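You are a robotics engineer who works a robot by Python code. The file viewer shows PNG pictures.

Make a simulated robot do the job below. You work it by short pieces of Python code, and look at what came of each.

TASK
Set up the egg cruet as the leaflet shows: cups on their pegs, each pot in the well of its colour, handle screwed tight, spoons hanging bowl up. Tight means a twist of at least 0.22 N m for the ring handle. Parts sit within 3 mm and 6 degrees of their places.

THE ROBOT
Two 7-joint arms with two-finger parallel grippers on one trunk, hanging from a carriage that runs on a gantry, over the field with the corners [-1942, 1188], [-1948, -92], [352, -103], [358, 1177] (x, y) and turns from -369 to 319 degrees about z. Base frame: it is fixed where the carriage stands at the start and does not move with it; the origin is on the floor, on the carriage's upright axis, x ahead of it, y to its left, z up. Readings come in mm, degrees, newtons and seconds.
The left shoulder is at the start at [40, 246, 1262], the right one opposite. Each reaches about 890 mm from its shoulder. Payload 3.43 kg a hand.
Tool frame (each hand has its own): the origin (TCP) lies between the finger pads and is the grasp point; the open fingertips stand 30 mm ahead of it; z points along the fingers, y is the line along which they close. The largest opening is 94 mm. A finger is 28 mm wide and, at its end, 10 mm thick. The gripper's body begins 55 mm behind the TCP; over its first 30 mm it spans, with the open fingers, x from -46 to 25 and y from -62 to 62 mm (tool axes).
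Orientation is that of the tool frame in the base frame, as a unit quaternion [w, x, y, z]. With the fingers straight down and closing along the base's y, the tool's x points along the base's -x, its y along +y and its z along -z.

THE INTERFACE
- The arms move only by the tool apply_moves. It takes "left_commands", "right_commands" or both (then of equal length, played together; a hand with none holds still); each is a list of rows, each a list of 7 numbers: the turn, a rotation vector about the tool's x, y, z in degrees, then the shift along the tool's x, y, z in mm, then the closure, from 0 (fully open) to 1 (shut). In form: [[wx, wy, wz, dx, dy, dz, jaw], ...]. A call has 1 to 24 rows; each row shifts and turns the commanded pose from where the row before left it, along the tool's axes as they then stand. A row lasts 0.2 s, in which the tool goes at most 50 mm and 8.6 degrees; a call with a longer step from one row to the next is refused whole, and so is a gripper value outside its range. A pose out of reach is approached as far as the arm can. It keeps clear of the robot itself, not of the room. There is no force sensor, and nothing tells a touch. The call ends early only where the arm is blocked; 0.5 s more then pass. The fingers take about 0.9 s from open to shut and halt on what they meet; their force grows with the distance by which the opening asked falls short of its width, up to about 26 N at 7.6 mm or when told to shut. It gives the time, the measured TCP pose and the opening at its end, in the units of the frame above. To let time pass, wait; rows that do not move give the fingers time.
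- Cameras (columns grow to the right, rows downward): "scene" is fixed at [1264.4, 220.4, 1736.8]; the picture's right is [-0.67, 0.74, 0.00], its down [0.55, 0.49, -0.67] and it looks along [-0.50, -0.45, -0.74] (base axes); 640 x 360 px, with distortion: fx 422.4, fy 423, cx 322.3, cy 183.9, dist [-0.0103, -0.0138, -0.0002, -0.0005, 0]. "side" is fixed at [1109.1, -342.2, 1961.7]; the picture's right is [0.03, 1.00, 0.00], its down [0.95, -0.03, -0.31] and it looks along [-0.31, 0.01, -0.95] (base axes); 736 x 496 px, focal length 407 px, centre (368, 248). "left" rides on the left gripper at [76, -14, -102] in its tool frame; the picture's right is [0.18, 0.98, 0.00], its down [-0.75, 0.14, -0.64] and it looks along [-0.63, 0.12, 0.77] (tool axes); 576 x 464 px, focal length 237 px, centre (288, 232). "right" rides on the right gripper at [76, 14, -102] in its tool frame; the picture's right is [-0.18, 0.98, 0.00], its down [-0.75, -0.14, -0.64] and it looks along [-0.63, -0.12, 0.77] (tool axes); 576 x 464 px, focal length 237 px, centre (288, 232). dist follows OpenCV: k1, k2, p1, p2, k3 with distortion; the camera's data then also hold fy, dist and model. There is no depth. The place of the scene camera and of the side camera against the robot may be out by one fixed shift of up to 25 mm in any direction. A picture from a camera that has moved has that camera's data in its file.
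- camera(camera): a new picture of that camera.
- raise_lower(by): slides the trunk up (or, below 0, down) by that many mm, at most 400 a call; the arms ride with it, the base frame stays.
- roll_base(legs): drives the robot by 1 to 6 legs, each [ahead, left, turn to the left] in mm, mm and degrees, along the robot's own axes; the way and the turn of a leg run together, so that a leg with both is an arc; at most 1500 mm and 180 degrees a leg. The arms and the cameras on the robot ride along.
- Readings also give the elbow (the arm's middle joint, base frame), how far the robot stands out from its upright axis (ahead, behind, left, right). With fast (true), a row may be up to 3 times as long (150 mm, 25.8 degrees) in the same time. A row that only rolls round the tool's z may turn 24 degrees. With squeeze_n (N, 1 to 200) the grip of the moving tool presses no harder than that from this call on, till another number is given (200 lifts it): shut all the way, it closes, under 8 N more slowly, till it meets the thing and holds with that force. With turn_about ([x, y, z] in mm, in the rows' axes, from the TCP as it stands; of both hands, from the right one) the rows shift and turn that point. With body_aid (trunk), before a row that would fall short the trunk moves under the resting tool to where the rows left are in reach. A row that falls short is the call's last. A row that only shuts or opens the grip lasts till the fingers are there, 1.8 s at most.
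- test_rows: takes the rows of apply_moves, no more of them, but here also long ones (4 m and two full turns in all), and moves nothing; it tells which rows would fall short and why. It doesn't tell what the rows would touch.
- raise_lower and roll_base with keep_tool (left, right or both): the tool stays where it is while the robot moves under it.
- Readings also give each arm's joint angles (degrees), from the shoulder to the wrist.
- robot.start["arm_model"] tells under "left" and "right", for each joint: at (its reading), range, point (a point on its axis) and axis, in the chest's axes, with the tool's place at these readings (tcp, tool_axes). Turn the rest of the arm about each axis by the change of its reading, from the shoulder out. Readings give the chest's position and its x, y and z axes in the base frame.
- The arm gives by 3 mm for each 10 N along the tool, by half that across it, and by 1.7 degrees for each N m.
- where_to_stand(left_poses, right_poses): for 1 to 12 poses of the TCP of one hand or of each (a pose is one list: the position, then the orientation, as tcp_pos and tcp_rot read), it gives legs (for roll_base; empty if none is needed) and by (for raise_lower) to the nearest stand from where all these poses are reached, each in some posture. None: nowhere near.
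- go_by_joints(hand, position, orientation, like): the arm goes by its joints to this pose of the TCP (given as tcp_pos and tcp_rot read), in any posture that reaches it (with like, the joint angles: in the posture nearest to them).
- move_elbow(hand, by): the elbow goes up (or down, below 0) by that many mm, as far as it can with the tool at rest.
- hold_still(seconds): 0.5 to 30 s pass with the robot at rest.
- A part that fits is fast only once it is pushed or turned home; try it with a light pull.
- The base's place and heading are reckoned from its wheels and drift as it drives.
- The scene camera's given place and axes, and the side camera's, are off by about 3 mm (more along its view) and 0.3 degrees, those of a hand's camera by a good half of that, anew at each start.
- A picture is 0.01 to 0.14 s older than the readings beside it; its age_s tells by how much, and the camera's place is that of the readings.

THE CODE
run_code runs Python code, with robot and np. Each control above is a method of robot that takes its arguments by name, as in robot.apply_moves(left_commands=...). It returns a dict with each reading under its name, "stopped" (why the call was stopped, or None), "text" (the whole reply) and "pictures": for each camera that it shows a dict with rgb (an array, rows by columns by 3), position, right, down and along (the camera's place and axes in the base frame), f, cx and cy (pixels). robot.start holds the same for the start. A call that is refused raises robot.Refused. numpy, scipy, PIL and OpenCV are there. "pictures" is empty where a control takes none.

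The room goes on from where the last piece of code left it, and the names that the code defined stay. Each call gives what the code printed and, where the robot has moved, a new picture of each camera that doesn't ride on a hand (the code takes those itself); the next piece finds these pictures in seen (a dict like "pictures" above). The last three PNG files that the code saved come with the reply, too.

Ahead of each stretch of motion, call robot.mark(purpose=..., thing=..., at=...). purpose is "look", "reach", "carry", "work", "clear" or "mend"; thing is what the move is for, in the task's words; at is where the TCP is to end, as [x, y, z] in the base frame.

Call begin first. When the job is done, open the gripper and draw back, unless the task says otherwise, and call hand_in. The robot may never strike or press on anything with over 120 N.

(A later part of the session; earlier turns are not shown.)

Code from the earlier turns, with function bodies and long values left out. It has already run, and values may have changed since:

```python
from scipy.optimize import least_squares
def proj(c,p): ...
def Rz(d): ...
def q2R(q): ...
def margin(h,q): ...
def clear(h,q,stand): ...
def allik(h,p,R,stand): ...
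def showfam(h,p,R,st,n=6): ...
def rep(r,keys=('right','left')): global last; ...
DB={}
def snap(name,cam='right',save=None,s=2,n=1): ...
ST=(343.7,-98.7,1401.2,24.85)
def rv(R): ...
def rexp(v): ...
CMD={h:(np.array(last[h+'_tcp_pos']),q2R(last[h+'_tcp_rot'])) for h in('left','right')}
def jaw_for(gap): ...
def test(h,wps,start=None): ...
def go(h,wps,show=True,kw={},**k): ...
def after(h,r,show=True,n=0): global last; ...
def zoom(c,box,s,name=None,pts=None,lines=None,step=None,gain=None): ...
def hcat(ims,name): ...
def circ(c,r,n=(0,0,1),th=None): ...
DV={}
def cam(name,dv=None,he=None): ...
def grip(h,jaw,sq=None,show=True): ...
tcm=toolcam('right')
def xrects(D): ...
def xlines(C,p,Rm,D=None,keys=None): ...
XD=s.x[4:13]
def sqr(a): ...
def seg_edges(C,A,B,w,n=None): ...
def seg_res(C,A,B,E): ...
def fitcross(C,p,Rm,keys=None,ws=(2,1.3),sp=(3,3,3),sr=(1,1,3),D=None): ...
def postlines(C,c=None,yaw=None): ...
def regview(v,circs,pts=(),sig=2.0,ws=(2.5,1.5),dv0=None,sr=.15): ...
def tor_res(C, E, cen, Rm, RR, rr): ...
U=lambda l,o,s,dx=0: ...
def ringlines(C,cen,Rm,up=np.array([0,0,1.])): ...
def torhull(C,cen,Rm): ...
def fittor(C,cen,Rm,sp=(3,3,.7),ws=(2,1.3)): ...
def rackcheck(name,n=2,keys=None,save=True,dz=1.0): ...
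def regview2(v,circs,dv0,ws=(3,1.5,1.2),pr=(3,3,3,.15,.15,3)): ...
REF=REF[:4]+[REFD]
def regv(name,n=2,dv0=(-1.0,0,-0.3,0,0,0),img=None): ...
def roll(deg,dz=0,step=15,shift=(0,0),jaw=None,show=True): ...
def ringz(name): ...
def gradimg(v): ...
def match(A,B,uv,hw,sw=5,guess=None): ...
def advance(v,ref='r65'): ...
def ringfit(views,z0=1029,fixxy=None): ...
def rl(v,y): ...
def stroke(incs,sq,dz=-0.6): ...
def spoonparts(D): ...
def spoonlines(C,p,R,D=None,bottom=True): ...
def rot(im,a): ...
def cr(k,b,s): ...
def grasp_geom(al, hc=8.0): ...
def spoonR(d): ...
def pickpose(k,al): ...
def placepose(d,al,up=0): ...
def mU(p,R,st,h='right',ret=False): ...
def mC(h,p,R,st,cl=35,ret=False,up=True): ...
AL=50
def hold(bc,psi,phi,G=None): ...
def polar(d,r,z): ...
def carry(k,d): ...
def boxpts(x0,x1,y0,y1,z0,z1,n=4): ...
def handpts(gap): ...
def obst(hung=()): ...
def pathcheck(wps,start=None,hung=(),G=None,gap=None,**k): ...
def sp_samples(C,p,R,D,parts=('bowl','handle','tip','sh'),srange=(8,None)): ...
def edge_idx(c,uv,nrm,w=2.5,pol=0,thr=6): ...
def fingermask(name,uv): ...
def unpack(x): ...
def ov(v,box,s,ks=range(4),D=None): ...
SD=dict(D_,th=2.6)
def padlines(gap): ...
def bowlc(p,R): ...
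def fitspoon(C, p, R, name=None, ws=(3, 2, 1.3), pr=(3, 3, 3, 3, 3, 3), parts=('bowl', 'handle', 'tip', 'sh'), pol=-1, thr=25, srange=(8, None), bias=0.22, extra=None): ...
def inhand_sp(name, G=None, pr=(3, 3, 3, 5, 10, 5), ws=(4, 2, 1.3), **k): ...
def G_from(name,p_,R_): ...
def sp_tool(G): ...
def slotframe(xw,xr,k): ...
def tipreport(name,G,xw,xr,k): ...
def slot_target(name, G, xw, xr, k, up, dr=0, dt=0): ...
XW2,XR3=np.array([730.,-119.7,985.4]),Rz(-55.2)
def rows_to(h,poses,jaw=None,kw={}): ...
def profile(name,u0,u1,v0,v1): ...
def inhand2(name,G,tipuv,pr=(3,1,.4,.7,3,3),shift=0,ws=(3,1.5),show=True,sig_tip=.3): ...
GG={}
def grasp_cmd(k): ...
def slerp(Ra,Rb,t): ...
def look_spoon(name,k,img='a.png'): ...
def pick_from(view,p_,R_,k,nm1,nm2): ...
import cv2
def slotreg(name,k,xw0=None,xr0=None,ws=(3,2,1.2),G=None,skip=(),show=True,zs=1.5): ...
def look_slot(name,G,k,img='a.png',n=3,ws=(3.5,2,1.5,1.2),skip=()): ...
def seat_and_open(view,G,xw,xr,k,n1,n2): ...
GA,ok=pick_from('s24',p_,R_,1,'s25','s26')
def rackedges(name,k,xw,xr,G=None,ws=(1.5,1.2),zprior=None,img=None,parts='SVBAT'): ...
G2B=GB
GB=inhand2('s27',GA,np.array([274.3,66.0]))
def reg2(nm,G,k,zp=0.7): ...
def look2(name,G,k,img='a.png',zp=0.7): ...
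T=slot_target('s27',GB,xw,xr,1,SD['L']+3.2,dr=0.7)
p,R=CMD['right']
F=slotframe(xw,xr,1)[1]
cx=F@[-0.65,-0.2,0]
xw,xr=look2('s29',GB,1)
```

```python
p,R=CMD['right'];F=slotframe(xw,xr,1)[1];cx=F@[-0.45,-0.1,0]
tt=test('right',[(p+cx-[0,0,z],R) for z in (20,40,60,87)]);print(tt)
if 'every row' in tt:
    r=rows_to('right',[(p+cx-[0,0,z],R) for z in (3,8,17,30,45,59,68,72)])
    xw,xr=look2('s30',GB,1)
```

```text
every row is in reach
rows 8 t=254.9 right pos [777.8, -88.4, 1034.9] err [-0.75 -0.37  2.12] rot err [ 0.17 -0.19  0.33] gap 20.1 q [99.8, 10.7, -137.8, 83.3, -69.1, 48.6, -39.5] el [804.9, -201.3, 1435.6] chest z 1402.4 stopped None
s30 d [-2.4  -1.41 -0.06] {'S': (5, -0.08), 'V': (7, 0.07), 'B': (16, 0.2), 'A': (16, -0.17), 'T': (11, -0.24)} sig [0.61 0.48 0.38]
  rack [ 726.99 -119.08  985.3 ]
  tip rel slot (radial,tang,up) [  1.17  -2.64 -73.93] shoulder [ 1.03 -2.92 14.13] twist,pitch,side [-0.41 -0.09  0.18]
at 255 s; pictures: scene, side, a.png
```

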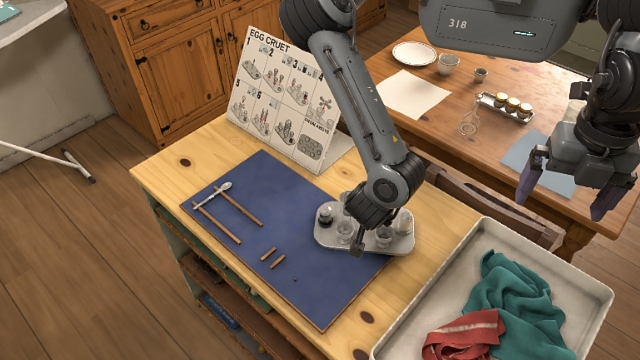

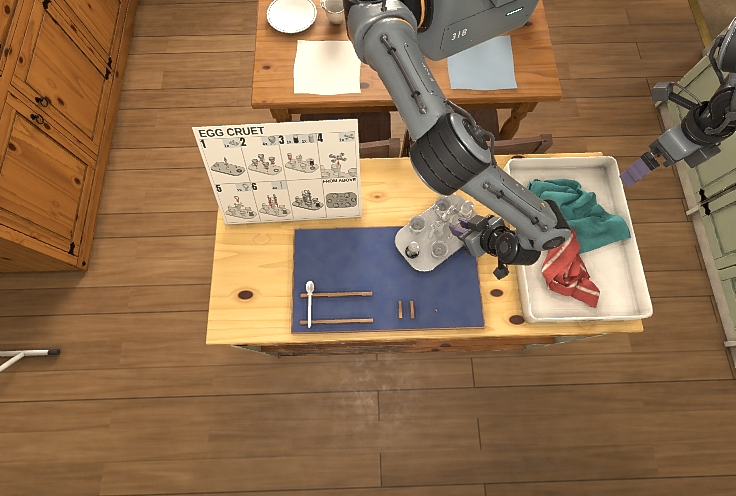

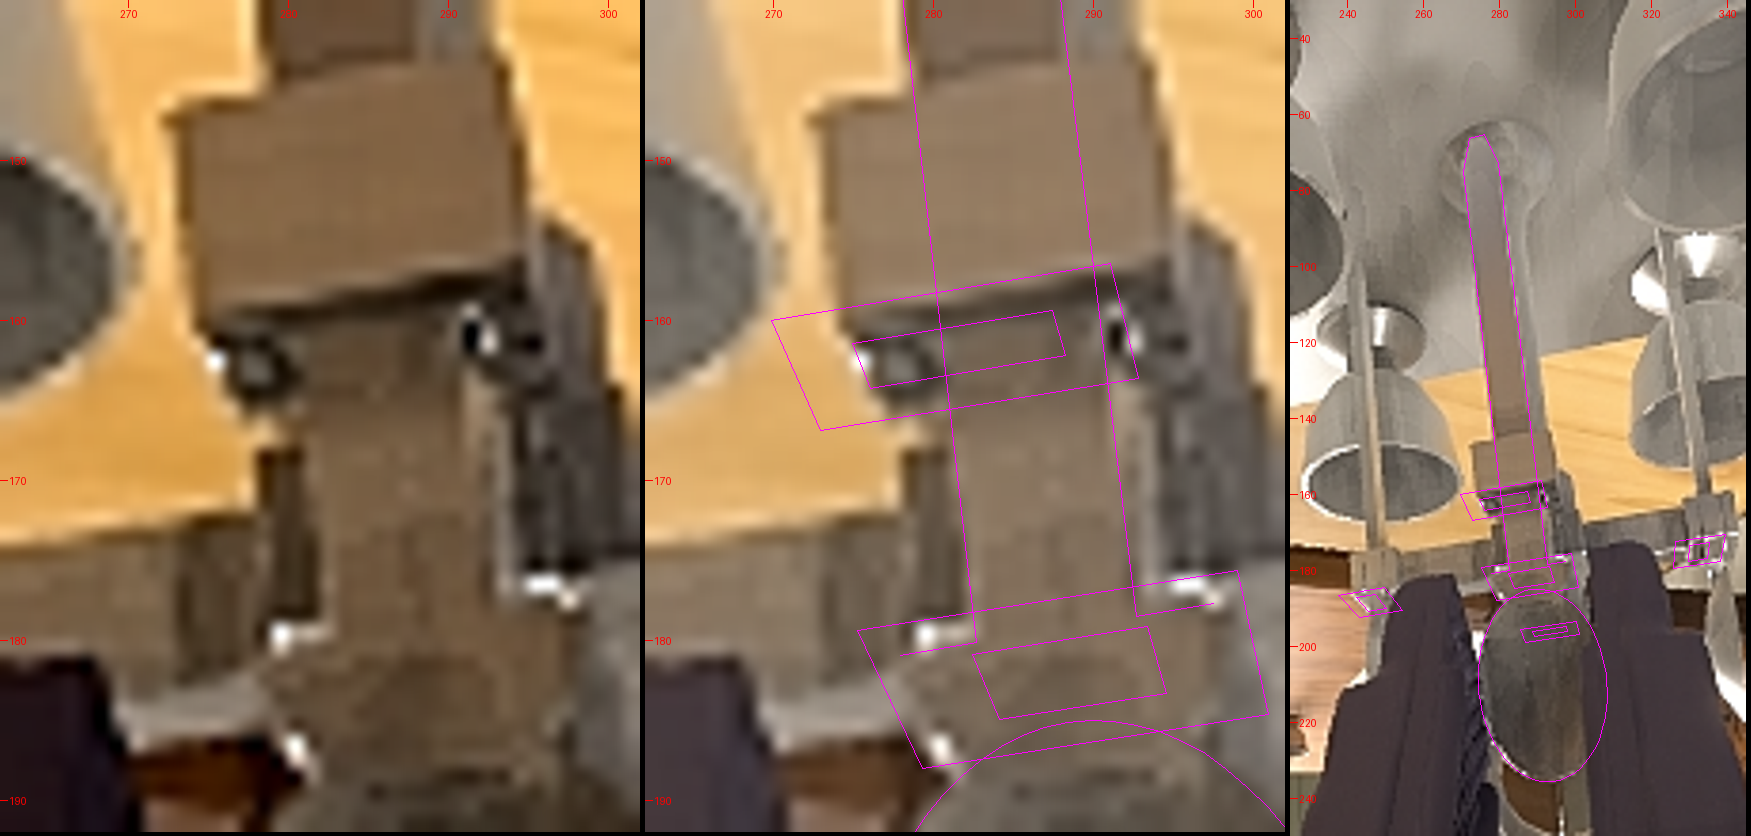

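```python
p,R=CMD['right'];e0=last['right_tcp_pos'][2]-p[2]
r=go('right',[(p+F@[-0.2,0.3,-13.9],R)],v=8);snap('s31','right',n=2)
robot.mark(purpose="clear",thing="spoon",at=[float(x) for x in CMD['right'][0]])
if r['right_tcp_pos'][2]-CMD['right'][0][2]<e0+3: r=grip('right',jaw_for(38))
snap('s32','right',n=3)
hcat([zoom(k,(225,55,350,255),5,gain=1) for k in ('s31','s32')],'a.png')
print(r['robot x, y, heading'],r['chest position'],r['left_tcp_pos'],r['left_elbow'],[ (k,r[k]) for k in r if 'stands' in k or 'out' in k])
# stands for the last slot
al=AL;R_=[]
for x in (344,300,270,240,210,180):
  for y in (-98,-60):
    for z in (1401,1455):
      for hd in (25,15,5,-5,-15):
        st=(x,y,z,hd)
        R_.append((x,y,z,hd,round(mC('right',*pickpose(0,al),st,cl=30)),round(mU(*placepose(-145.2,al),st)),round(mU(*placepose(-145.2,al,100),st))))
A=np.array(R_);o=np.argsort(-A[:,4:].min(1));print(A[o[:20]]);print(A[(A[:,0]==344)&(A[:,1]==-98)]);print(A[(A[:,3]==25)&(A[:,1]==-98)])
```

```text
rows 4 t=256.0 right pos [777.4, -88.7, 1022.1] err [-0.81 -0.8   3.22] rot err [0.15 0.07 0.2 ] gap 20.1 q [98.1, 10.2, -138.3, 81.9, -68.4, 48.0, -39.6] el [807.8, -200.4, 1426.5] chest z 1402.5 stopped None
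rows 1 t=257.0 right pos [777.9, -88.2, 1020.8] err [-0.31 -0.3   1.92] rot err [0.09 0.05 0.34] gap 38.2 q [98.0, 10.1, -138.4, 81.7, -68.5, 48.1, -39.7] el [805.4, -198.4, 1425.4] chest z 1402.4 stopped None
[346.1, -97.7, 24.8] [345.5, -97.3, 1402.4] [752.6, 220.7, 1293.5] [490.5, 356.4, 1566.0] [("right joints allow a turn about the tool's z of", [210.0, -140.0]), ('stands out', [580.0, 94.0, 423.0, 364.0])]
[[ 210  -98 1455    5   29   32   22]
 [ 240  -60 1455   -5   21   33   23]
 [ 270  -98 1455   -5   29   30   20]
 [ 210  -60 1455    5   28   31   20]
 [ 180  -98 1455   15   43   30   19]
 [ 270  -60 1455   -5   25   28   18]
 [ 180  -60 1455    5   18   36   25]
 [ 300  -98 1455  -15   17   32   22]
 [ 240  -98 1455    5   40   28   17]
 [ 240  -98 1455   -5   17   35   25]
 [ 210  -98 1401    5   21   27   17]
 [ 180  -98 1455    5   17   37   27]
 [ 180  -60 1455   15   39   28   17]
 [ 180  -98 1401    5   16   32   22]
 [ 300  -98 1455   -5   29   26   15]
 [ 344  -98 1455  -15   26   25   15]
 [ 240  -60 1455    5   33   26   15]
 [ 210  -98 1455   -5   15   40   29]
 [ 210  -98 1455   15   51   25   15]
 [ 210  -60 1401    5   15   25   15]]
[[ 344  -98 1401   25   41   -1   -1]
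 [ 344  -98 1401   15   43    3   -1]
 [ 344  -98 1401    5   46    7   -1]
 [ 344  -98 1401   -5   29   13    3]
 [ 344  -98 1401  -15   22   19   10]
 [ 344  -98 1455   25   44    9   -1]
 [ 344  -98 1455   15   54   12   -1]
 [ 344  -98 1455    5   55   15    3]
 [ 344  -98 1455   -5   31   20    9]
 [ 344  -98 1455  -15   26   25   15]]
[[ 344  -98 1401   25   41   -1   -1]
 [ 344  -98 1455   25   44    9   -1]
 [ 300  -98 1401   25   46    2   -1]
 [ 300  -98 1455   25   52   11   -1]
 [ 270  -98 1401   25   50    5   -1]
 [ 270  -98 1455   25   58   13   -1]
 [ 240  -98 1401   25   54    8   -1]
 [ 240  -98 1455   25   64   16    3]
 [ 210  -98 1401   25   59   12    2]
 [ 210  -98 1455   25   63   19    7]
 [ 180  -98 1401   25   64   16    7]
 [ 180  -98 1455   25   57   23   11]]
at 257 s; pictures: scene, side, a.png
```

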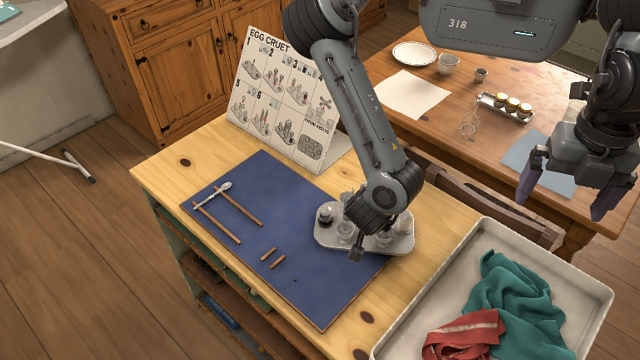

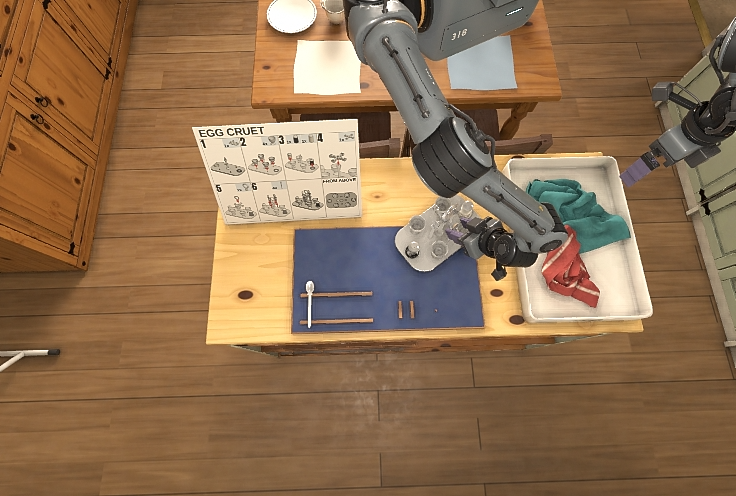

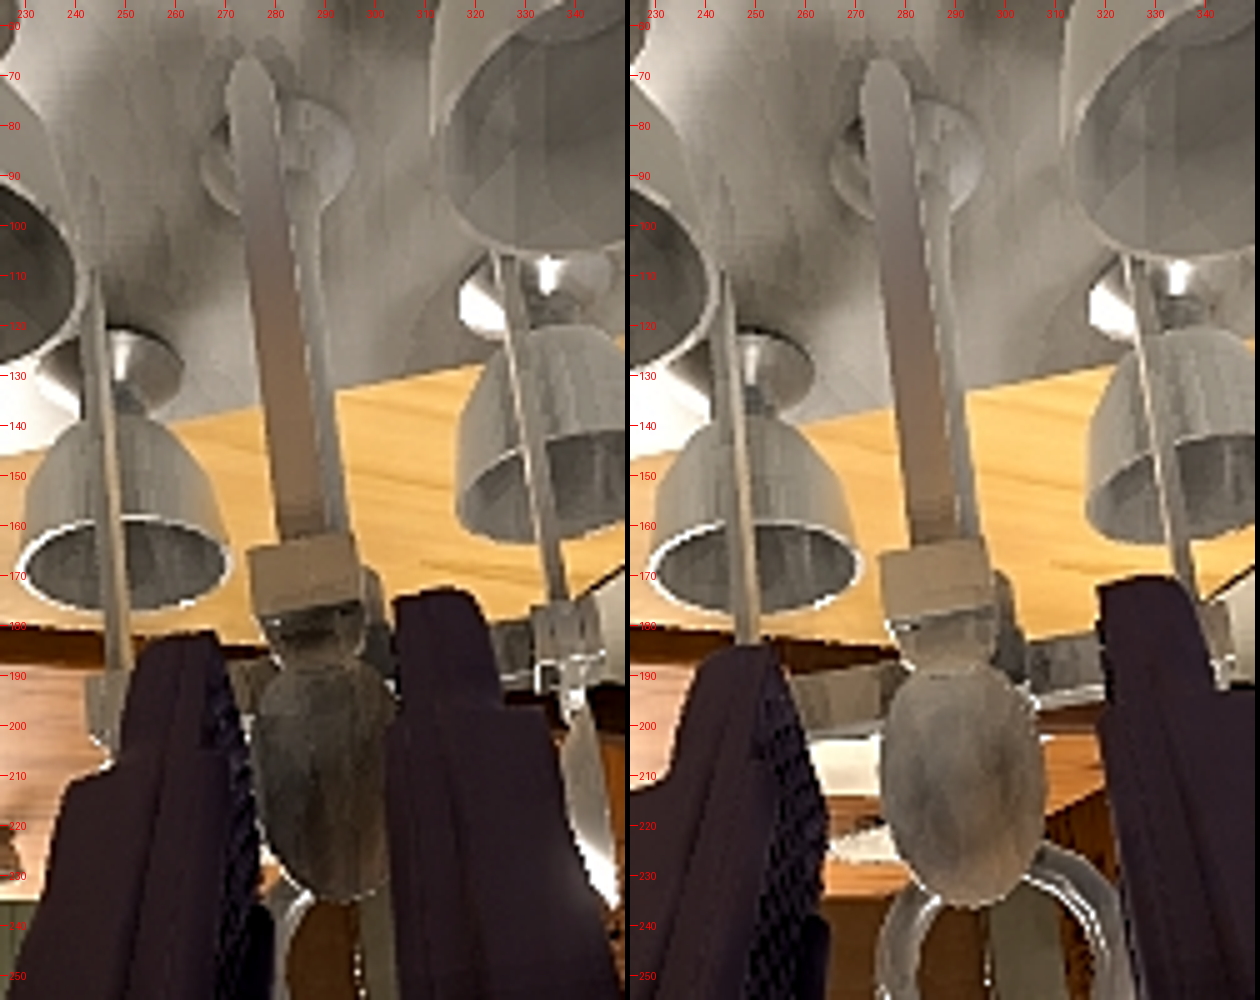

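```python
def sweep(p,R,st):
    s=allik('right',p,R,st)
    if not len(s): return 'none'
    s=s[(s[:,1]>10)&(s[:,2]<10)]
    if not len(s): return 'none'
    s=s[np.argsort(s[:,2])];out=[]
    for t in (-140,-120,-100,-80,-60,-40,-20,0):
        i=np.abs(s[:,2]-t).argmin()
        if abs(s[i,2]-t)<12: out.append('q3 %d m%d c%d'%(s[i,2],margin('right',s[i]).min(),clear('right',s[i],st)))
    return ' | '.join(out)
for st in [(210,-95,1402,5),(230,-95,1455,5),(210,-60,1455,5),(180,-95,1455,15),(200,-40,1402,5)]:
    print(st)
    print('  pick ',sweep(*pickpose(0,AL),st))
    print('  via  ',sweep(*hold([790,-260,1110],-60,88),st))
    print('  via2 ',sweep(*hold([720,-190,1112],-110,90),st))
    print('  high ',sweep(*placepose(-145.2,AL,100),st))
    print('  low  ',sweep(*placepose(-145.2,AL,0),st))
    print('  back ',sweep(placepose(-145.2,AL,20)[0]+30*Rz(-145.2)[:,0],placepose(-145.2,AL,0)[1],st))
print('now: via',sweep(*hold([790,-260,1110],-60,88),ST));print('pick',sweep(*pickpose(0,AL),ST))
showfam('right',*placepose(-145.2,AL,0),(210,-95,1402,5),n=8)
```

```text
(210, -95, 1402, 5)
  pick  q3 -140 m6 c38 | q3 -121 m25 c30 | q3 -99 m47 c7 | q3 -82 m64 c-10 | q3 -60 m68 c-32 | q3 -41 m56 c-34 | q3 -18 m38 c-38 | q3 0 m20 c-43
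  via   q3 -140 m6 c252 | q3 -119 m18 c231 | q3 -103 m0 c207
  via2  q3 -143 m3 c114 | q3 -121 m25 c114 | q3 -98 m28 c114 | q3 -76 m29 c114 | q3 -59 m24 c114 | q3 -36 m11 c63 | q3 -29 m5 c44
  high  q3 -139 m7 c97 | q3 -123 m15 c98 | q3 -102 m16 c98 | q3 -76 m16 c98 | q3 -63 m15 c76 | q3 -43 m3 c20
  low   q3 -141 m5 c82 | q3 -120 m24 c80 | q3 -101 m24 c66 | q3 -79 m25 c47 | q3 -59 m25 c17 | q3 -39 m26 c-9 | q3 -19 m26 c-20 | q3 -11 m26 c-23
  back  q3 -139 m7 c65 | q3 -119 m17 c65 | q3 -103 m17 c65 | q3 -75 m18 c57 | q3 -58 m18 c38 | q3 -38 m19 c15 | q3 -20 m19 c-1 | q3 -7 m14 c-12
(230, -95, 1455, 5)
  pick  q3 -141 m5 c38 | q3 -120 m26 c38 | q3 -100 m46 c23 | q3 -80 m63 c3 | q3 -60 m63 c-16 | q3 -39 m50 c-41 | q3 -20 m35 c-33 | q3 0 m14 c-38
  via   q3 -140 m6 c252 | q3 -121 m25 c252 | q3 -101 m7 c236
  via2  q3 -139 m7 c114 | q3 -117 m28 c114 | q3 -103 m28 c114 | q3 -85 m29 c114 | q3 -56 m29 c114 | q3 -38 m18 c97 | q3 -19 m2 c55
  high  q3 -142 m4 c97 | q3 -118 m16 c97 | q3 -98 m17 c98 | q3 -79 m17 c98 | q3 -61 m18 c89 | q3 -41 m18 c52 | q3 -21 m6 c36
  low   q3 -141 m5 c81 | q3 -119 m27 c70 | q3 -98 m28 c57 | q3 -79 m28 c39 | q3 -58 m28 c18 | q3 -38 m28 c-4 | q3 -20 m28 c-13
  back  q3 -138 m8 c65 | q3 -117 m21 c63 | q3 -97 m21 c55 | q3 -82 m21 c49 | q3 -62 m21 c37 | q3 -41 m21 c20 | q3 -19 m22 c4 | q3 -11 m22 c3
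(210, -60, 1455, 5)
  pick  q3 -139 m7 c38 | q3 -118 m28 c33 | q3 -98 m48 c15 | q3 -79 m54 c0 | q3 -60 m54 c-15 | q3 -39 m50 c-33 | q3 -20 m35 c-47 | q3 0 m14 c-35
  via   q3 -139 m7 c252 | q3 -120 m16 c252 | q3 -110 m3 c240
  via2  q3 -142 m4 c114 | q3 -119 m27 c114 | q3 -107 m32 c114 | q3 -75 m33 c114 | q3 -60 m31 c114 | q3 -40 m20 c114 | q3 -18 m4 c75
  high  q3 -138 m8 c97 | q3 -122 m17 c98 | q3 -102 m18 c98 | q3 -78 m18 c98 | q3 -56 m19 c98 | q3 -38 m19 c83 | q3 -19 m9 c54
  low   q3 -142 m4 c77 | q3 -121 m25 c67 | q3 -101 m29 c58 | q3 -79 m29 c42 | q3 -59 m30 c26 | q3 -38 m30 c7 | q3 -19 m30 c-7 | q3 -8 m31 c-2
  back  q3 -139 m7 c65 | q3 -119 m22 c62 | q3 -102 m22 c58 | q3 -80 m22 c52 | q3 -57 m23 c44 | q3 -37 m23 c29 | q3 -20 m23 c15 | q3 -3 m24 c7
(180, -95, 1455, 15)
  pick  q3 -138 m8 c38 | q3 -119 m27 c38 | q3 -98 m48 c28 | q3 -82 m59 c14 | q3 -60 m59 c-4 | q3 -41 m59 c-23 | q3 -18 m44 c-38 | q3 0 m26 c-36
  via   q3 -140 m6 c252 | q3 -121 m23 c252 | q3 -100 m3 c235
  via2  q3 -140 m6 c114 | q3 -124 m22 c114 | q3 -109 m30 c114 | q3 -82 m30 c114 | q3 -53 m31 c114 | q3 -36 m27 c114 | q3 -22 m17 c104 | q3 0 m0 c114
  high  q3 -143 m3 c97 | q3 -117 m17 c98 | q3 -106 m17 c98 | q3 -80 m17 c98 | q3 -62 m18 c97 | q3 -42 m18 c90 | q3 -19 m15 c56 | q3 -1 m1 c38
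  low   q3 -141 m5 c80 | q3 -118 m28 c70 | q3 -99 m28 c62 | q3 -81 m28 c51 | q3 -59 m29 c35 | q3 -42 m29 c19 | q3 -20 m29 c-6 | q3 -2 m29 c-4
  back  q3 -138 m8 c65 | q3 -116 m21 c63 | q3 -97 m21 c59 | q3 -77 m21 c54 | q3 -59 m22 c48 | q3 -38 m22 c35 | q3 -20 m22 c18 | q3 0 m23 c6
(200, -40, 1402, 5)
  pick  q3 -139 m7 c38 | q3 -120 m26 c22 | q3 -98 m48 c3 | q3 -81 m62 c-11 | q3 -59 m62 c-29 | q3 -40 m56 c-38 | q3 -20 m41 c-34 | q3 0 m23 c-40
  via   q3 -140 m6 c252 | q3 -122 m0 c217
  via2  q3 -138 m8 c114 | q3 -125 m21 c114 | q3 -97 m31 c114 | q3 -72 m32 c114 | q3 -54 m24 c114 | q3 -38 m15 c104 | q3 -18 m0 c58 | q3 6 m2 c114
  high  q3 -136 m10 c98 | q3 -123 m14 c97 | q3 -95 m15 c98 | q3 -77 m15 c98 | q3 -59 m16 c98 | q3 -43 m14 c70 | q3 -30 m4 c47
  low   q3 -142 m4 c79 | q3 -122 m23 c72 | q3 -104 m23 c63 | q3 -84 m24 c50 | q3 -64 m24 c36 | q3 -40 m25 c11 | q3 -19 m26 c-8 | q3 -1 m17 c-14
  back  q3 -143 m3 c65 | q3 -115 m17 c65 | q3 -102 m17 c64 | q3 -79 m17 c62 | q3 -60 m17 c52 | q3 -39 m18 c38 | q3 -18 m19 c18 | q3 1 m5 c-1
now: via q3 -20 m16 c216 | q3 0 m20 c212
pick q3 -129 m17 c38 | q3 -129 m17 c38 | q3 -88 m41 c37 | q3 -88 m41 c37 | q3 -49 m41 c38 | q3 -30 m25 c37 | q3 -19 m18 c37 | q3 0 m12 c20
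   [ -4.   0.  -5. 118. -50. -69.  28.] [ 278. -336. 1062.] m23 c-8
   [ -2.   6.  -8. 117. -53. -67.  37.] [ 293. -368. 1064.] m27 c-19
   [  1.  13. -13. 117. -53. -64.  46.] [ 312. -403. 1071.] m27 c-25
   [-11. -19.   1. 119. -22. -74. -16.] [ 233. -231. 1081.] m4 c41
   [  9.  28. -27. 118. -51. -58.  63.] [ 361. -475. 1104.] m26 c-21
   [ 29.  43. -54. 118. -43. -51.  82.] [ 435. -536. 1181.] m26 c10
   [  69.   47. -101.  119.  -29.  -44.  103.] [ 523. -544. 1305.] m25 c67
   [ 103.   27. -145.  120.   -9.  -40.  127.] [ 589. -450. 1447.] m2 c83
at 257 s; pictures: none, as the robot has not moved
```

```python
p,R=CMD['right'];o=Rz(34.8)@[1,0,0];g=grasp_cmd(0);j=jaw_for(38)
W=[(p+35*o+[0,0,18],R,j),(np.array([850,-190,1045.]),slerp(R,g[1],.33),j),(np.array([862,-410,1000.]),slerp(R,g[1],.8),j),(g[0]+[0,0,28],g[1],j)]
kk=dict(v=44,w=8.0,blend=30)
pc=pathcheck(W,hung=(-55,35,125),**kk);tt=test('right',W);print(pc,tt)
if 'every row' in tt and min(v[0] for v in pc[1].values())>=6:
    robot.mark(purpose="reach",thing="spoon",at=[float(x) for x in g[0]])
    r=go('right',W,**kk)
    p_,R_=look_spoon('s33',0)
    print(clear('right',np.array(r['right_joint angles']),(343.7,-98.7,r['chest position'][2],24.85)))
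```

```text
(15, {('hand', 'ring'): (31, 0), ('hand', 'post'): (31, 0), ('hand', 'rack'): (20, 0), ('hand', 'sp-55'): (24, 0), ('hand', 'sp35'): (7, 0), ('hand', 'sp125'): (24, 0), ('hand', 'mat'): (26, 14)}) every row is in reach
rows 15 t=261.1 right pos [863.7, -484.8, 931.1] err [-1.56  0.05  3.4 ] rot err [-0.01 -0.05 -0.03] gap 38.2 q [64.4, 88.5, -141.6, 107.2, 39.7, -34.2, -84.4] el [641.7, -607.3, 1369.3] chest z 1404.0 stopped None
s33 [ 0.62 -0.22  0.75  0.   -0.01 -0.06] 0.13 bowl centre in tool [-28.47   0.57  42.3 ] want [-7.68 -0.   23.68]
58.0285611966049
at 261 s; pictures: scene, side, a.png
```

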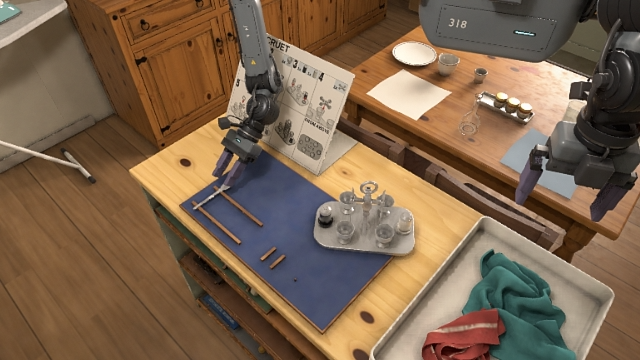

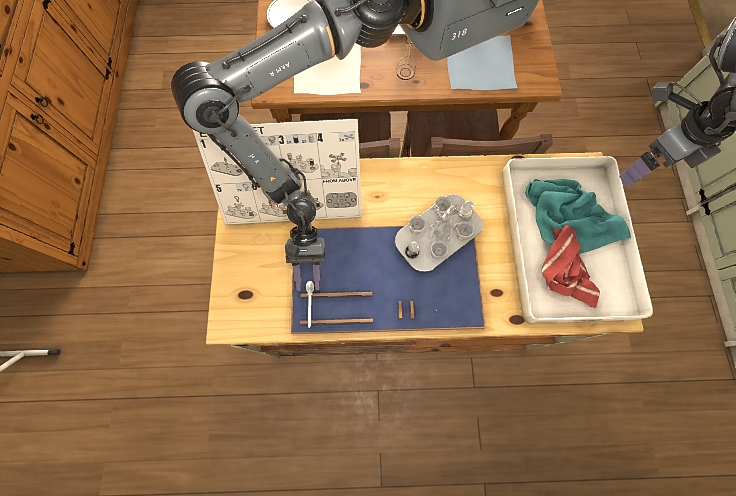

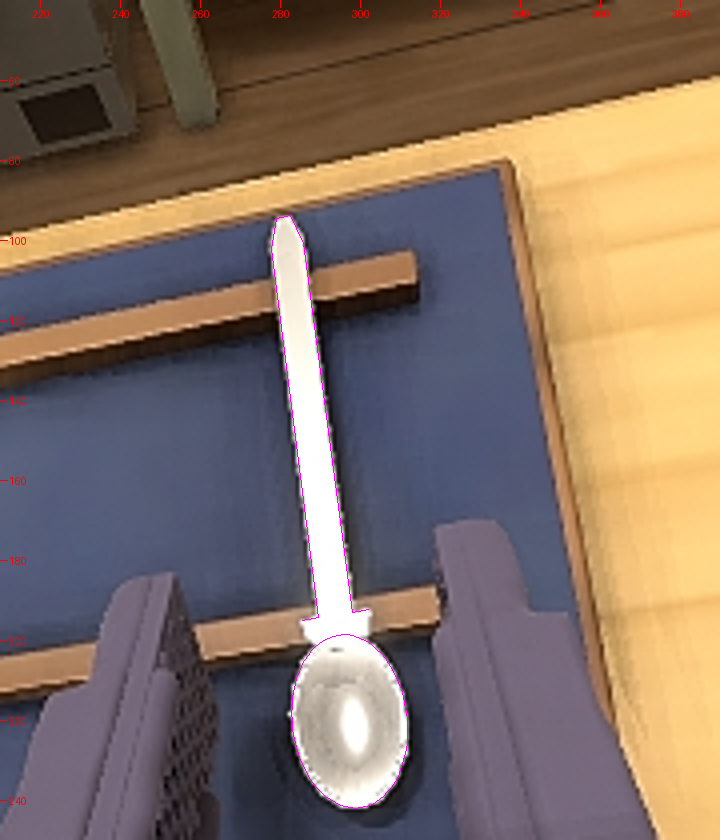

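```python
GA,ok=pick_from('s33',p_,R_,0,'s34','s35')
p,R=CMD['right']
kk=dict(v=44,w=8.0,blend=30)
ST2=(210,-80,1402,5)
for via in [([762,-225,1115],-55,88),([770,-240,1110],-45,85),([755,-215,1115],-70,90),([745,-210,1115],-80,90)]:
    V=hold(*via,GA)
    W2=[(p+[0,0,20],R),hold([866,-465,972],-3,18,GA),hold([820,-340,1075],-22,58,GA),V]
    print(via,test('right',W2),pathcheck(W2,G=GA,gap=21,hung=(-55,35,125),**kk))
    for t in (0,.33,.67,1):
        st=tuple(np.array(ST)*(1-t)+np.array(ST2)*t);print('    ',t,sweep(*V,st))
```

```text
off [ 2.32 -0.65 -3.32]
rows 4 t=262.1 right pos [866.4, -485.9, 902.7] err [ 0.19 -0.49  2.87] rot err [-0.01 -0.05  0.04] gap 38.2 q [57.2, 83.0, -138.5, 101.7, 42.5, -34.9, -80.7] el [661.0, -589.6, 1349.7] chest z 1402.0 stopped None
s34 [ 0.91  0.13 -0.16  0.01  0.01 -0.09] 0.12 bowl centre in tool [-9.12 -1.26 23.2 ] want [-7.68 -0.   23.68]
grasp error (spoon axes) [ 1.26 -1.26  0.77]
rows 1 t=263.1 right pos [866.5, -485.6, 902.6] err [ 0.29 -0.19  2.77] rot err [-0.01 -0.05  0.04] gap 20.3 q [57.2, 82.9, -138.5, 101.7, 42.5, -34.9, -80.7] el [661.0, -589.6, 1349.7] chest z 1402.0 stopped None
s35 bowl in tool [-9.07 -0.22 23.1 ] tip [ 59.85  -1.85 107.45] rot vs nominal [0.01 0.03 0.86] n {'e': 3, 's': 4, 'b': 8, 'h': 50, 't': 6} med 0.17 sig [0.14 0.14 0.28 0.5  0.17 0.11]
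([762, -225, 1115], -55, 88) every row is in reach (16, {('hand', 'mat'): (4, 0), ('spoon', 'mat'): (10, 0)})
     0 q3 -79 m17 c208 | q3 -61 m15 c206 | q3 -20 m6 c186 | q3 -2 m20 c216
     0.33 q3 -142 m4 c231 | q3 -116 m22 c220 | q3 -104 m18 c213 | q3 -86 m10 c199 | q3 -66 m3 c180 | q3 0 m8 c232
     0.67 q3 -141 m5 c240 | q3 -117 m23 c231 | q3 -99 m10 c209 | q3 -82 m0 c184
     1 q3 -139 m7 c240 | q3 -121 m20 c239 | q3 -105 m3 c214
([770, -240, 1110], -45, 85) every row is in reach (15, {('hand', 'mat'): (4, 0), ('spoon', 'mat'): (10, 0)})
     0 q3 -137 m9 c216 | q3 -118 m14 c213 | q3 -77 m6 c206 | q3 -15 m4 c216 | q3 -1 m22 c216
     0.33 q3 -142 m4 c232 | q3 -121 m17 c224 | q3 -102 m8 c213 | q3 -89 m2 c203 | q3 0 m3 c232
     0.67 q3 -141 m5 c251 | q3 -119 m15 c234 | q3 -99 m0 c211
     1 q3 -139 m7 c251 | q3 -122 m2 c229
([755, -215, 1115], -70, 90) every row is in reach (17, {('hand', 'mat'): (4, 0), ('spoon', 'mat'): (10, 0)})
     0 q3 -138 m8 c200 | q3 -94 m15 c210 | q3 -19 m13 c216
     0.33 q3 -144 m2 c219 | q3 -108 m28 c212 | q3 -100 m27 c207 | q3 -69 m20 c184 | q3 -60 m17 c175 | q3 -44 m11 c154 | q3 -12 m1 c219 | q3 0 m16 c219
     0.67 q3 -138 m8 c219 | q3 -121 m25 c219 | q3 -98 m23 c203 | q3 -79 m14 c173 | q3 -59 m3 c135 | q3 6 m2 c219
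     1 q3 -139 m7 c219 | q3 -120 m26 c219 | q3 -99 m19 c206 | q3 -82 m6 c170
([745, -210, 1115], -80, 90) every row is in reach (19, {('hand', 'mat'): (4, 0), ('spoon', 'mat'): (10, 0)})
     0 q3 -146 m0 c137 | q3 -104 m8 c200 | q3 -41 m8 c200 | q3 -27 m7 c200
     0.33 q3 -145 m1 c200 | q3 -127 m19 c200 | q3 -64 m21 c186 | q3 -19 m13 c123 | q3 1 m19 c200
     0.67 q3 -141 m5 c200 | q3 -117 m29 c200 | q3 -95 m29 c196 | q3 -75 m21 c165 | q3 -60 m14 c137 | q3 -39 m3 c92 | q3 0 m0 c200
     1 q3 -138 m8 c200 | q3 -120 m26 c200 | q3 -96 m26 c197 | q3 -78 m14 c158 | q3 -57 m2 c113
at 263 s; pictures: scene, side, a.png
```

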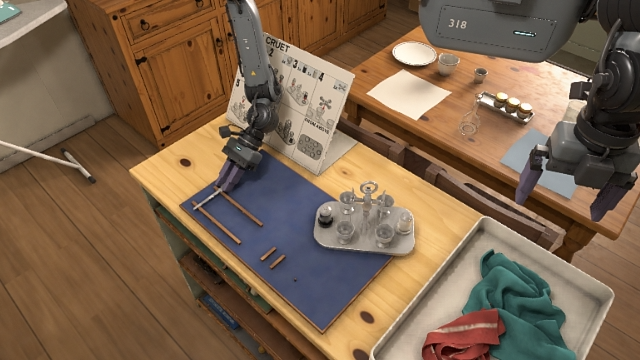

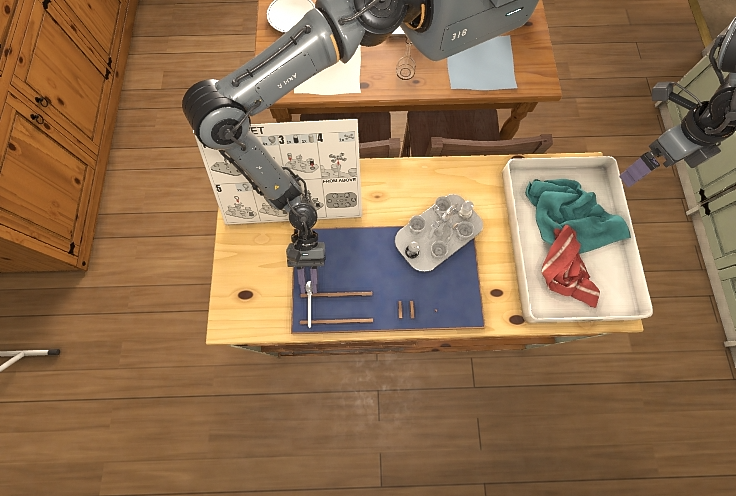

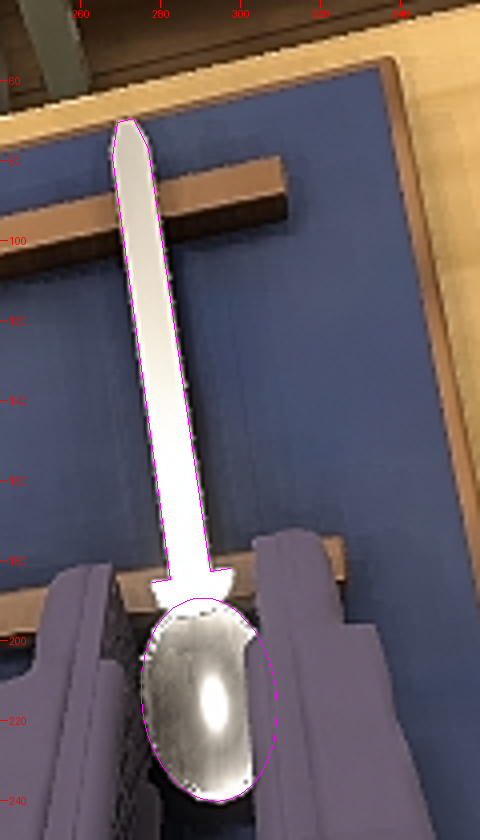

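```python
V=hold([776,-188,1118],-60,90,GA)
for t in (0,.33,.67,1):
    st=tuple(np.array(ST)*(1-t)+np.array(ST2)*t);print('    ',t,sweep(*V,st),mU(*V,st,ret=True)[1])
W2=[(p+[0,0,20],R),hold([866,-462,972],-3,18,GA),hold([830,-300,1075],-25,60,GA),V]
tt=test('right',W2);pc=pathcheck(W2,G=GA,gap=21,hung=(-55,35,125),**kk);print(tt,pc)
if 'every row' in tt:
    robot.mark(purpose="carry",thing="spoon",at=[float(x) for x in hold(polar(-145.2,37.3,1006),-145.2,90,GA)[0]])
    r=go('right',W2,**kk)
    snap('s36','right','a.png',n=3);rep(r)
```

```text
0 q3 -99 m23 c211 | q3 -36 m12 c189 | q3 -17 m0 c216 | q3 0 m20 c216 [ 89.32  82.84 -99.94 120.86 -58.58  28.19  37.39]
     0.33 q3 -139 m7 c230 | q3 -114 m29 c218 | q3 -96 m20 c206 | q3 -75 m12 c188 | q3 -60 m5 c170 | q3 0 m3 c232 [ 101.14   66.64 -114.21  106.7   -54.87   35.35   34.4 ]
     0.67 q3 -137 m9 c249 | q3 -121 m25 c235 | q3 -98 m16 c207 | q3 -80 m4 c181 [  99.53   49.75 -114.49   89.01  -55.8    43.46   28.42]
     1 q3 -140 m6 c256 | q3 -119 m27 c236 | q3 -97 m3 c203 [  98.85   30.6  -119.44   67.07  -56.76   55.26   20.83]
every row is in reach (17, {('hand', 'mat'): (3, 0), ('spoon', 'sp-55'): (34, 16), ('spoon', 'mat'): (10, 0)})
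rows 17 t=267.0 right pos [786.1, -207.3, 1131.7] err [-0.75 -0.41  1.82] rot err [0.03 0.2  0.02] gap 20.3 q [78.5, 83.1, -88.5, 120.9, -60.2, 27.7, 36.9] el [687.4, -577.0, 1394.4] chest z 1404.5 stopped None
t=267.0 stopped=None
 right pos [786.1, -207.3, 1131.7] rot [-0.164, 0.812, -0.472, -0.301] gap 20.3 q [78.5, 83.1, -88.5, 120.9, -60.2, 27.7, 36.9] el [687.4, -577.0, 1394.4]
 left pos [752.6, 220.8, 1293.5] rot [0.0, -0.215, 0.977, 0.001] gap 94.0 q [121.5, 22.4, -108.2, 93.2, -83.2, 28.6, 157.8] el [490.9, 350.8, 1564.4]
 chest [345.0, -98.2, 1404.5] base [346.1, -97.7, 24.8]
at 267 s; pictures: scene, side, a.png
```

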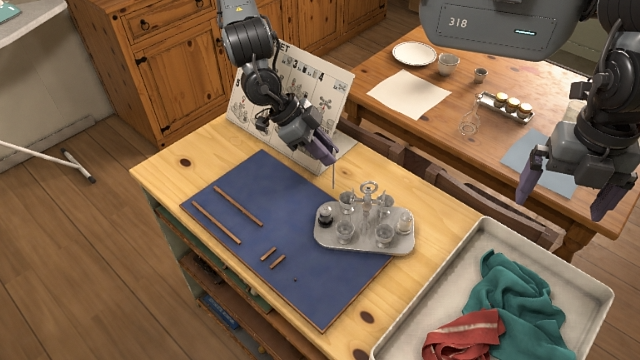

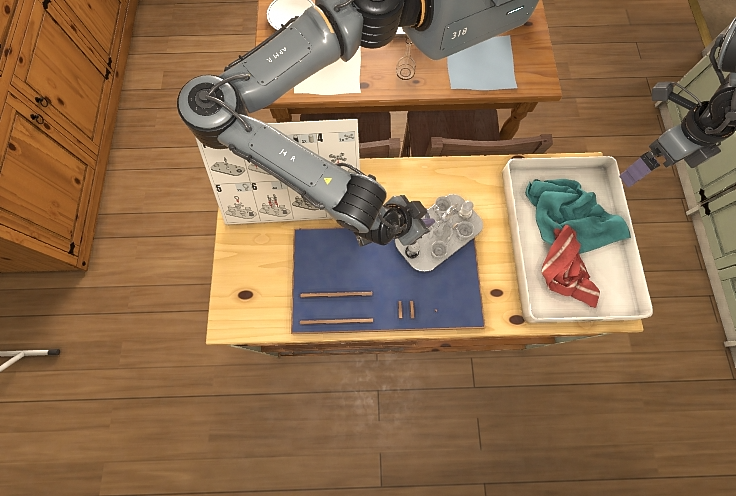

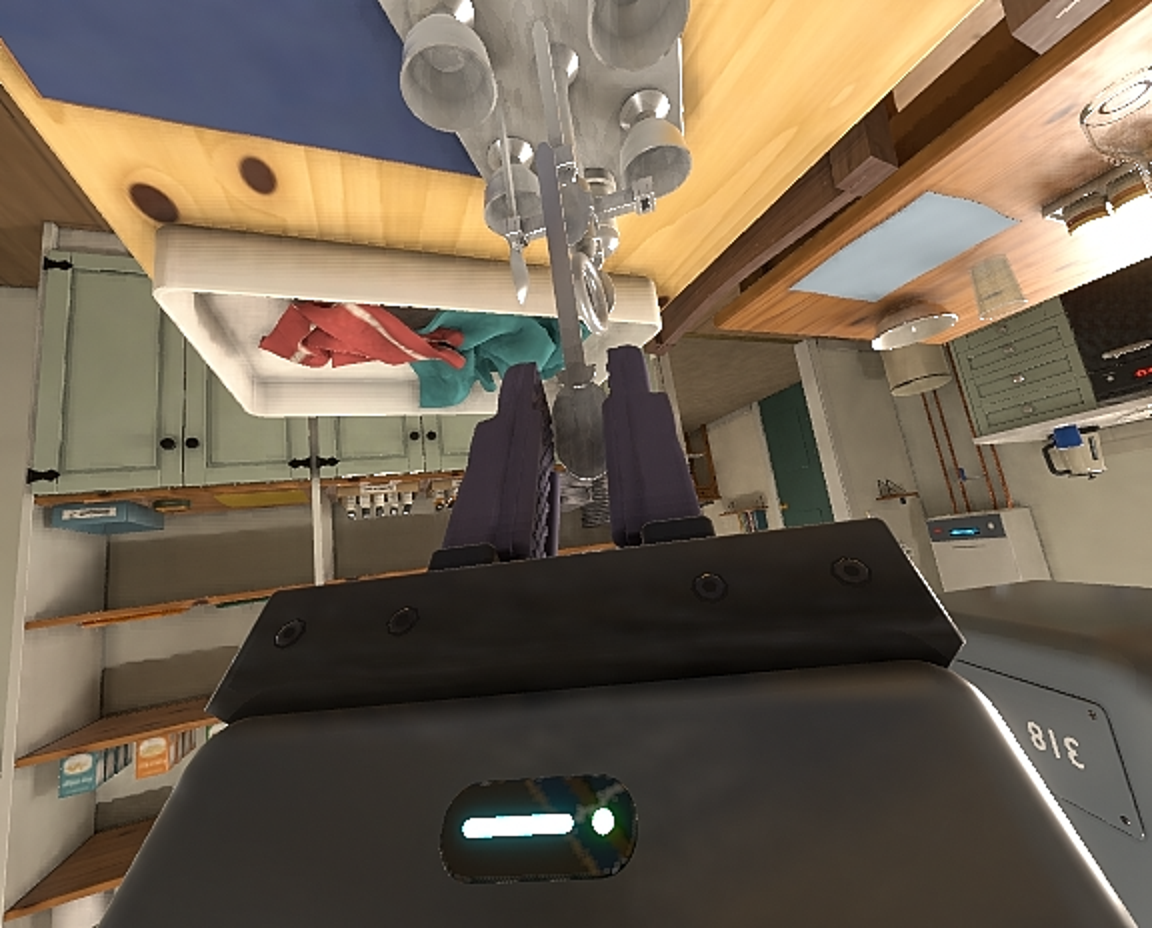

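```python
pprev=np.array(last['right_tcp_pos']);Rprev=q2R(last['right_tcp_rot'])
r=robot.roll_base(legs=[[-127.5,52.3,-19.8]],keep_tool='right');rep(r);print(r['text'][:600])
print(np.array(r['right_tcp_pos'])-pprev,np.degrees(rv(q2R(r['right_tcp_rot'])@Rprev.T)))
snap('s37','right',n=3)
hcat([zoom(k,(190,0,360,250),4) for k in('s36','s37')],'a.png')
```

```text
t=270.6 stopped=None
 right pos [784.9, -210.3, 1133.5] rot [-0.164, 0.812, -0.474, -0.298] gap 20.3 q [91.0, 29.7, -103.6, 59.5, -75.3, 47.1, 7.5] el [589.8, -436.4, 1405.9]
 left pos [701.1, 79.2, 1293.9] rot [0.0, -0.043, 0.999, 0.0] gap 94.0 q [121.4, 22.4, -108.2, 93.2, -83.1, 28.5, 157.8] el [499.3, 294.2, 1567.6]
 chest [207.2, -80.8, 1406.6] base [207.1, -82.3, 5.0]
time: 270.6
left_tcp_pos: [701.1, 79.2, 1293.9]
left_tcp_rot: [0.0, -0.043, 0.999, 0.0]
left_finger_gap: 94.0
left_joint angles: [121.4, 22.4, -108.2, 93.2, -83.1, 28.5, 157.8]
left_elbow: [499.3, 294.2, 1567.6]
right_tcp_pos: [784.9, -210.3, 1133.5]
right_tcp_rot: [-0.164, 0.812, -0.474, -0.298]
right_finger_gap: 20.3
right_joint angles: [91.0, 29.7, -103.6, 59.5, -75.3, 47.1, 7.5]
right_elbow: [589.8, -436.4, 1405.9]
trunk travel left (down, up): [-719.0, 62.0]
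robot x, y, heading: [207.1, -82.3, 5.0]
stands out: [679.0, 94.0, 423.0, 464.0]
chest position: [207.2, -80.8, 1406.6]
chest axes: 
[-1.2 -3.   1.8] [-0.23 -0.24 -0.24]
at 271 s; pictures: scene, side, a.png
```

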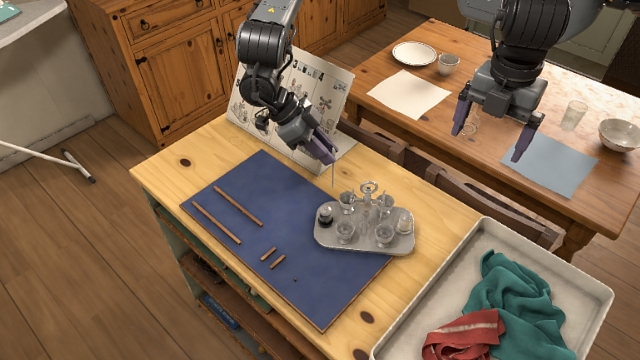

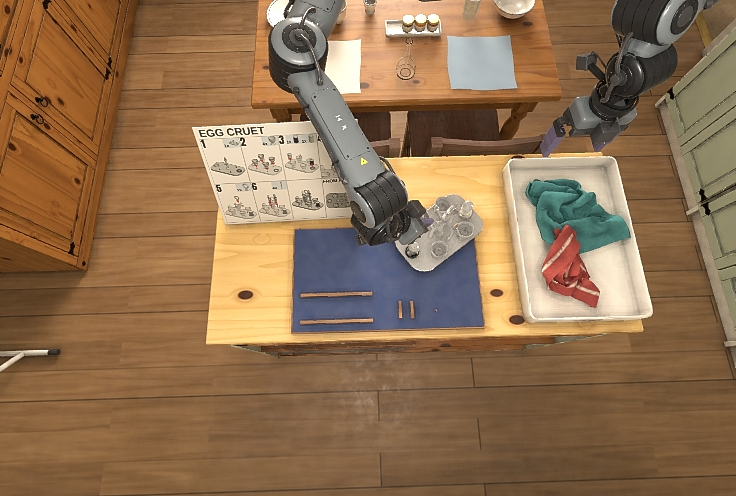

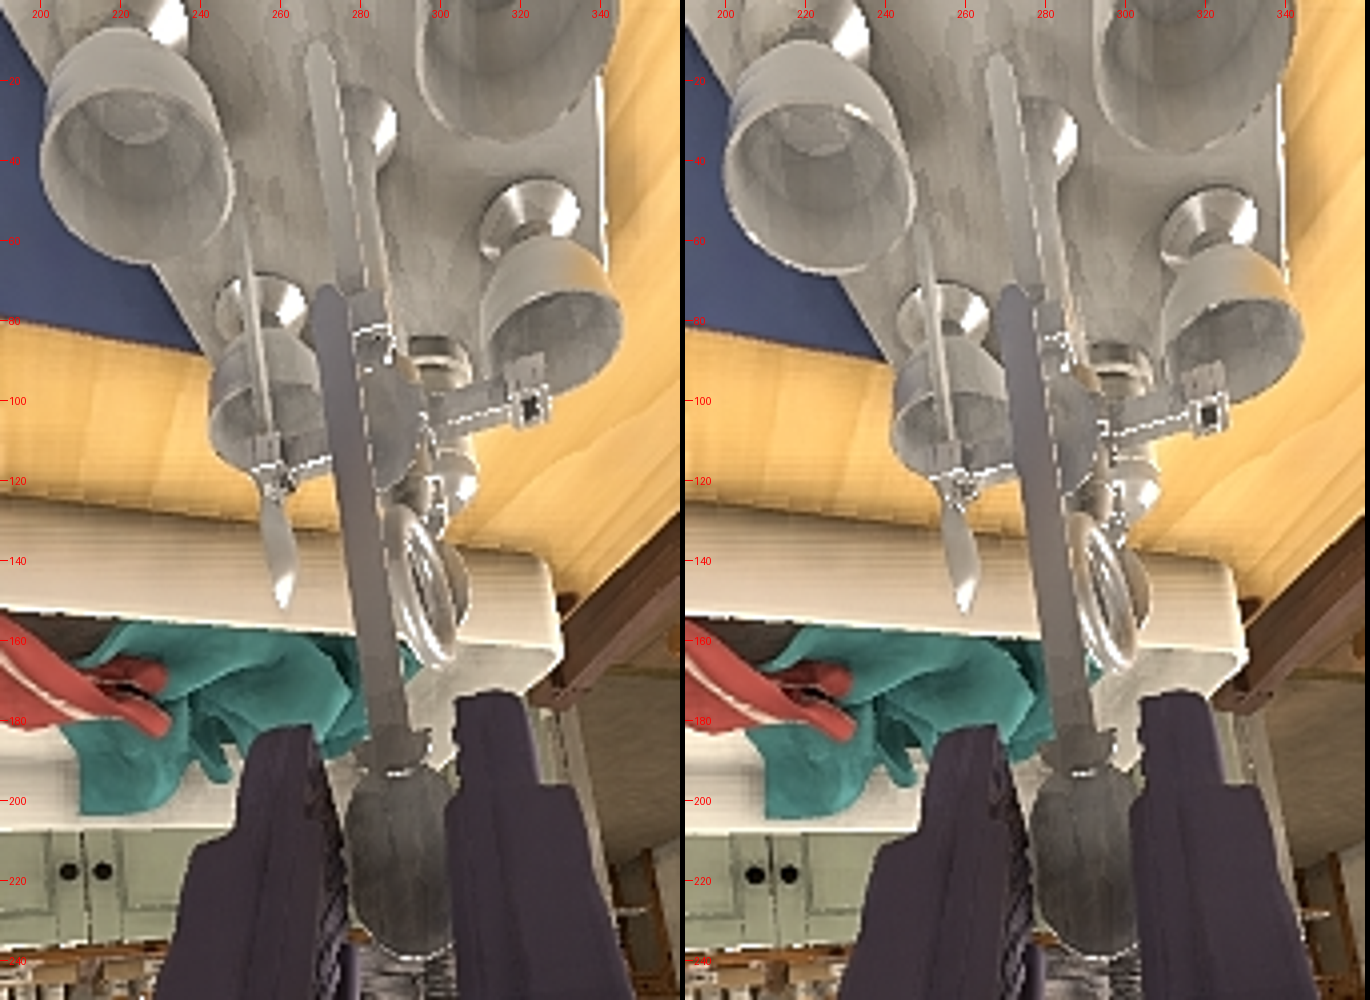

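```python
ST=(207.1,-81.5,1405,5.0)
CMD['right']=(np.array(r['right_tcp_pos'])-[-0.8,-0.4,2.6],q2R(r['right_tcp_rot']))
CMD['left']=(np.array(r['left_tcp_pos']),q2R(r['left_tcp_rot']))
DB['s37']['cp'],DB['s37']['cR']=CMD['right'][0].copy(),CMD['right'][1].copy();DB['s37'].pop('T',None)
Q=Rz(-0.55);c0=np.array([729.5,-119.3,0])
REF2=[(c0+Q@(a-c0),b,c,d_) for a,b,c,d_ in REF]
for nm in('s36','s37'):
    DB[nm]['contact']=True;DB[nm].pop('T',None)
    C=cam(nm,np.zeros(6));ok=[rf for rf in REF2 if 25<proj(C,rf[0])[1]<175 and rf[1]>20]
    print(nm,regview2(nm,ok,np.zeros(6),ws=(4,2,1.2),pr=(4,4,1,.15,.15,.4)),DV[nm],len(ok))
hcat([zoom(k,(190,0,360,180),5,lines=[proj(cam(k),circ(a,b)) for a,b,_,_ in REF2]+xlines(cam(k),XW2,XR3)) for k in('s36','s37')],'a.png')
d=-145.2
W3=[hold([735,-196,1113],-92,90,GA),hold([695,-172,1110],-128,90,GA),hold(polar(d,38.5,1104),d,90,GA)]
kk=dict(v=40,w=7.5,blend=30)
print(pathcheck(W3,G=GA,gap=21,hung=(-55,35,125),**kk),test('right',W3+[hold(polar(d,37.8,1050),d,90,GA),hold(polar(d,37.8,1003),d,90,GA)]))
for w_ in W3: print(sweep(*w_,ST))
```

```text
s36 [0.23, 0.4, 0.17] [ 1.93  1.48 -0.06  0.03 -0.    0.21] 3
s37 [0.34, 0.26, 0.14] [ 1.21  0.89 -0.68  0.01 -0.12  0.08] 3
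(14, {('spoon', 'ring'): (33, 13), ('spoon', 'post'): (29, 13), ('spoon', 'rack'): (8, 13), ('spoon', 'sp-55'): (31, 2), ('spoon', 'sp125'): (41, 13)}) every row is in reach
q3 -138 m8 c167 | q3 -122 m24 c167 | q3 -104 m39 c167 | q3 -80 m26 c163 | q3 -57 m13 c111 | q3 -42 m3 c76
q3 -136 m10 c67 | q3 -122 m17 c67 | q3 -104 m17 c68 | q3 -84 m18 c67 | q3 -58 m18 c68 | q3 -41 m18 c68 | q3 -21 m2 c41
q3 -137 m9 c96 | q3 -119 m15 c96 | q3 -99 m16 c95 | q3 -82 m16 c96 | q3 -59 m17 c73 | q3 -42 m8 c34
at 271 s; pictures: scene, side, a.png
```

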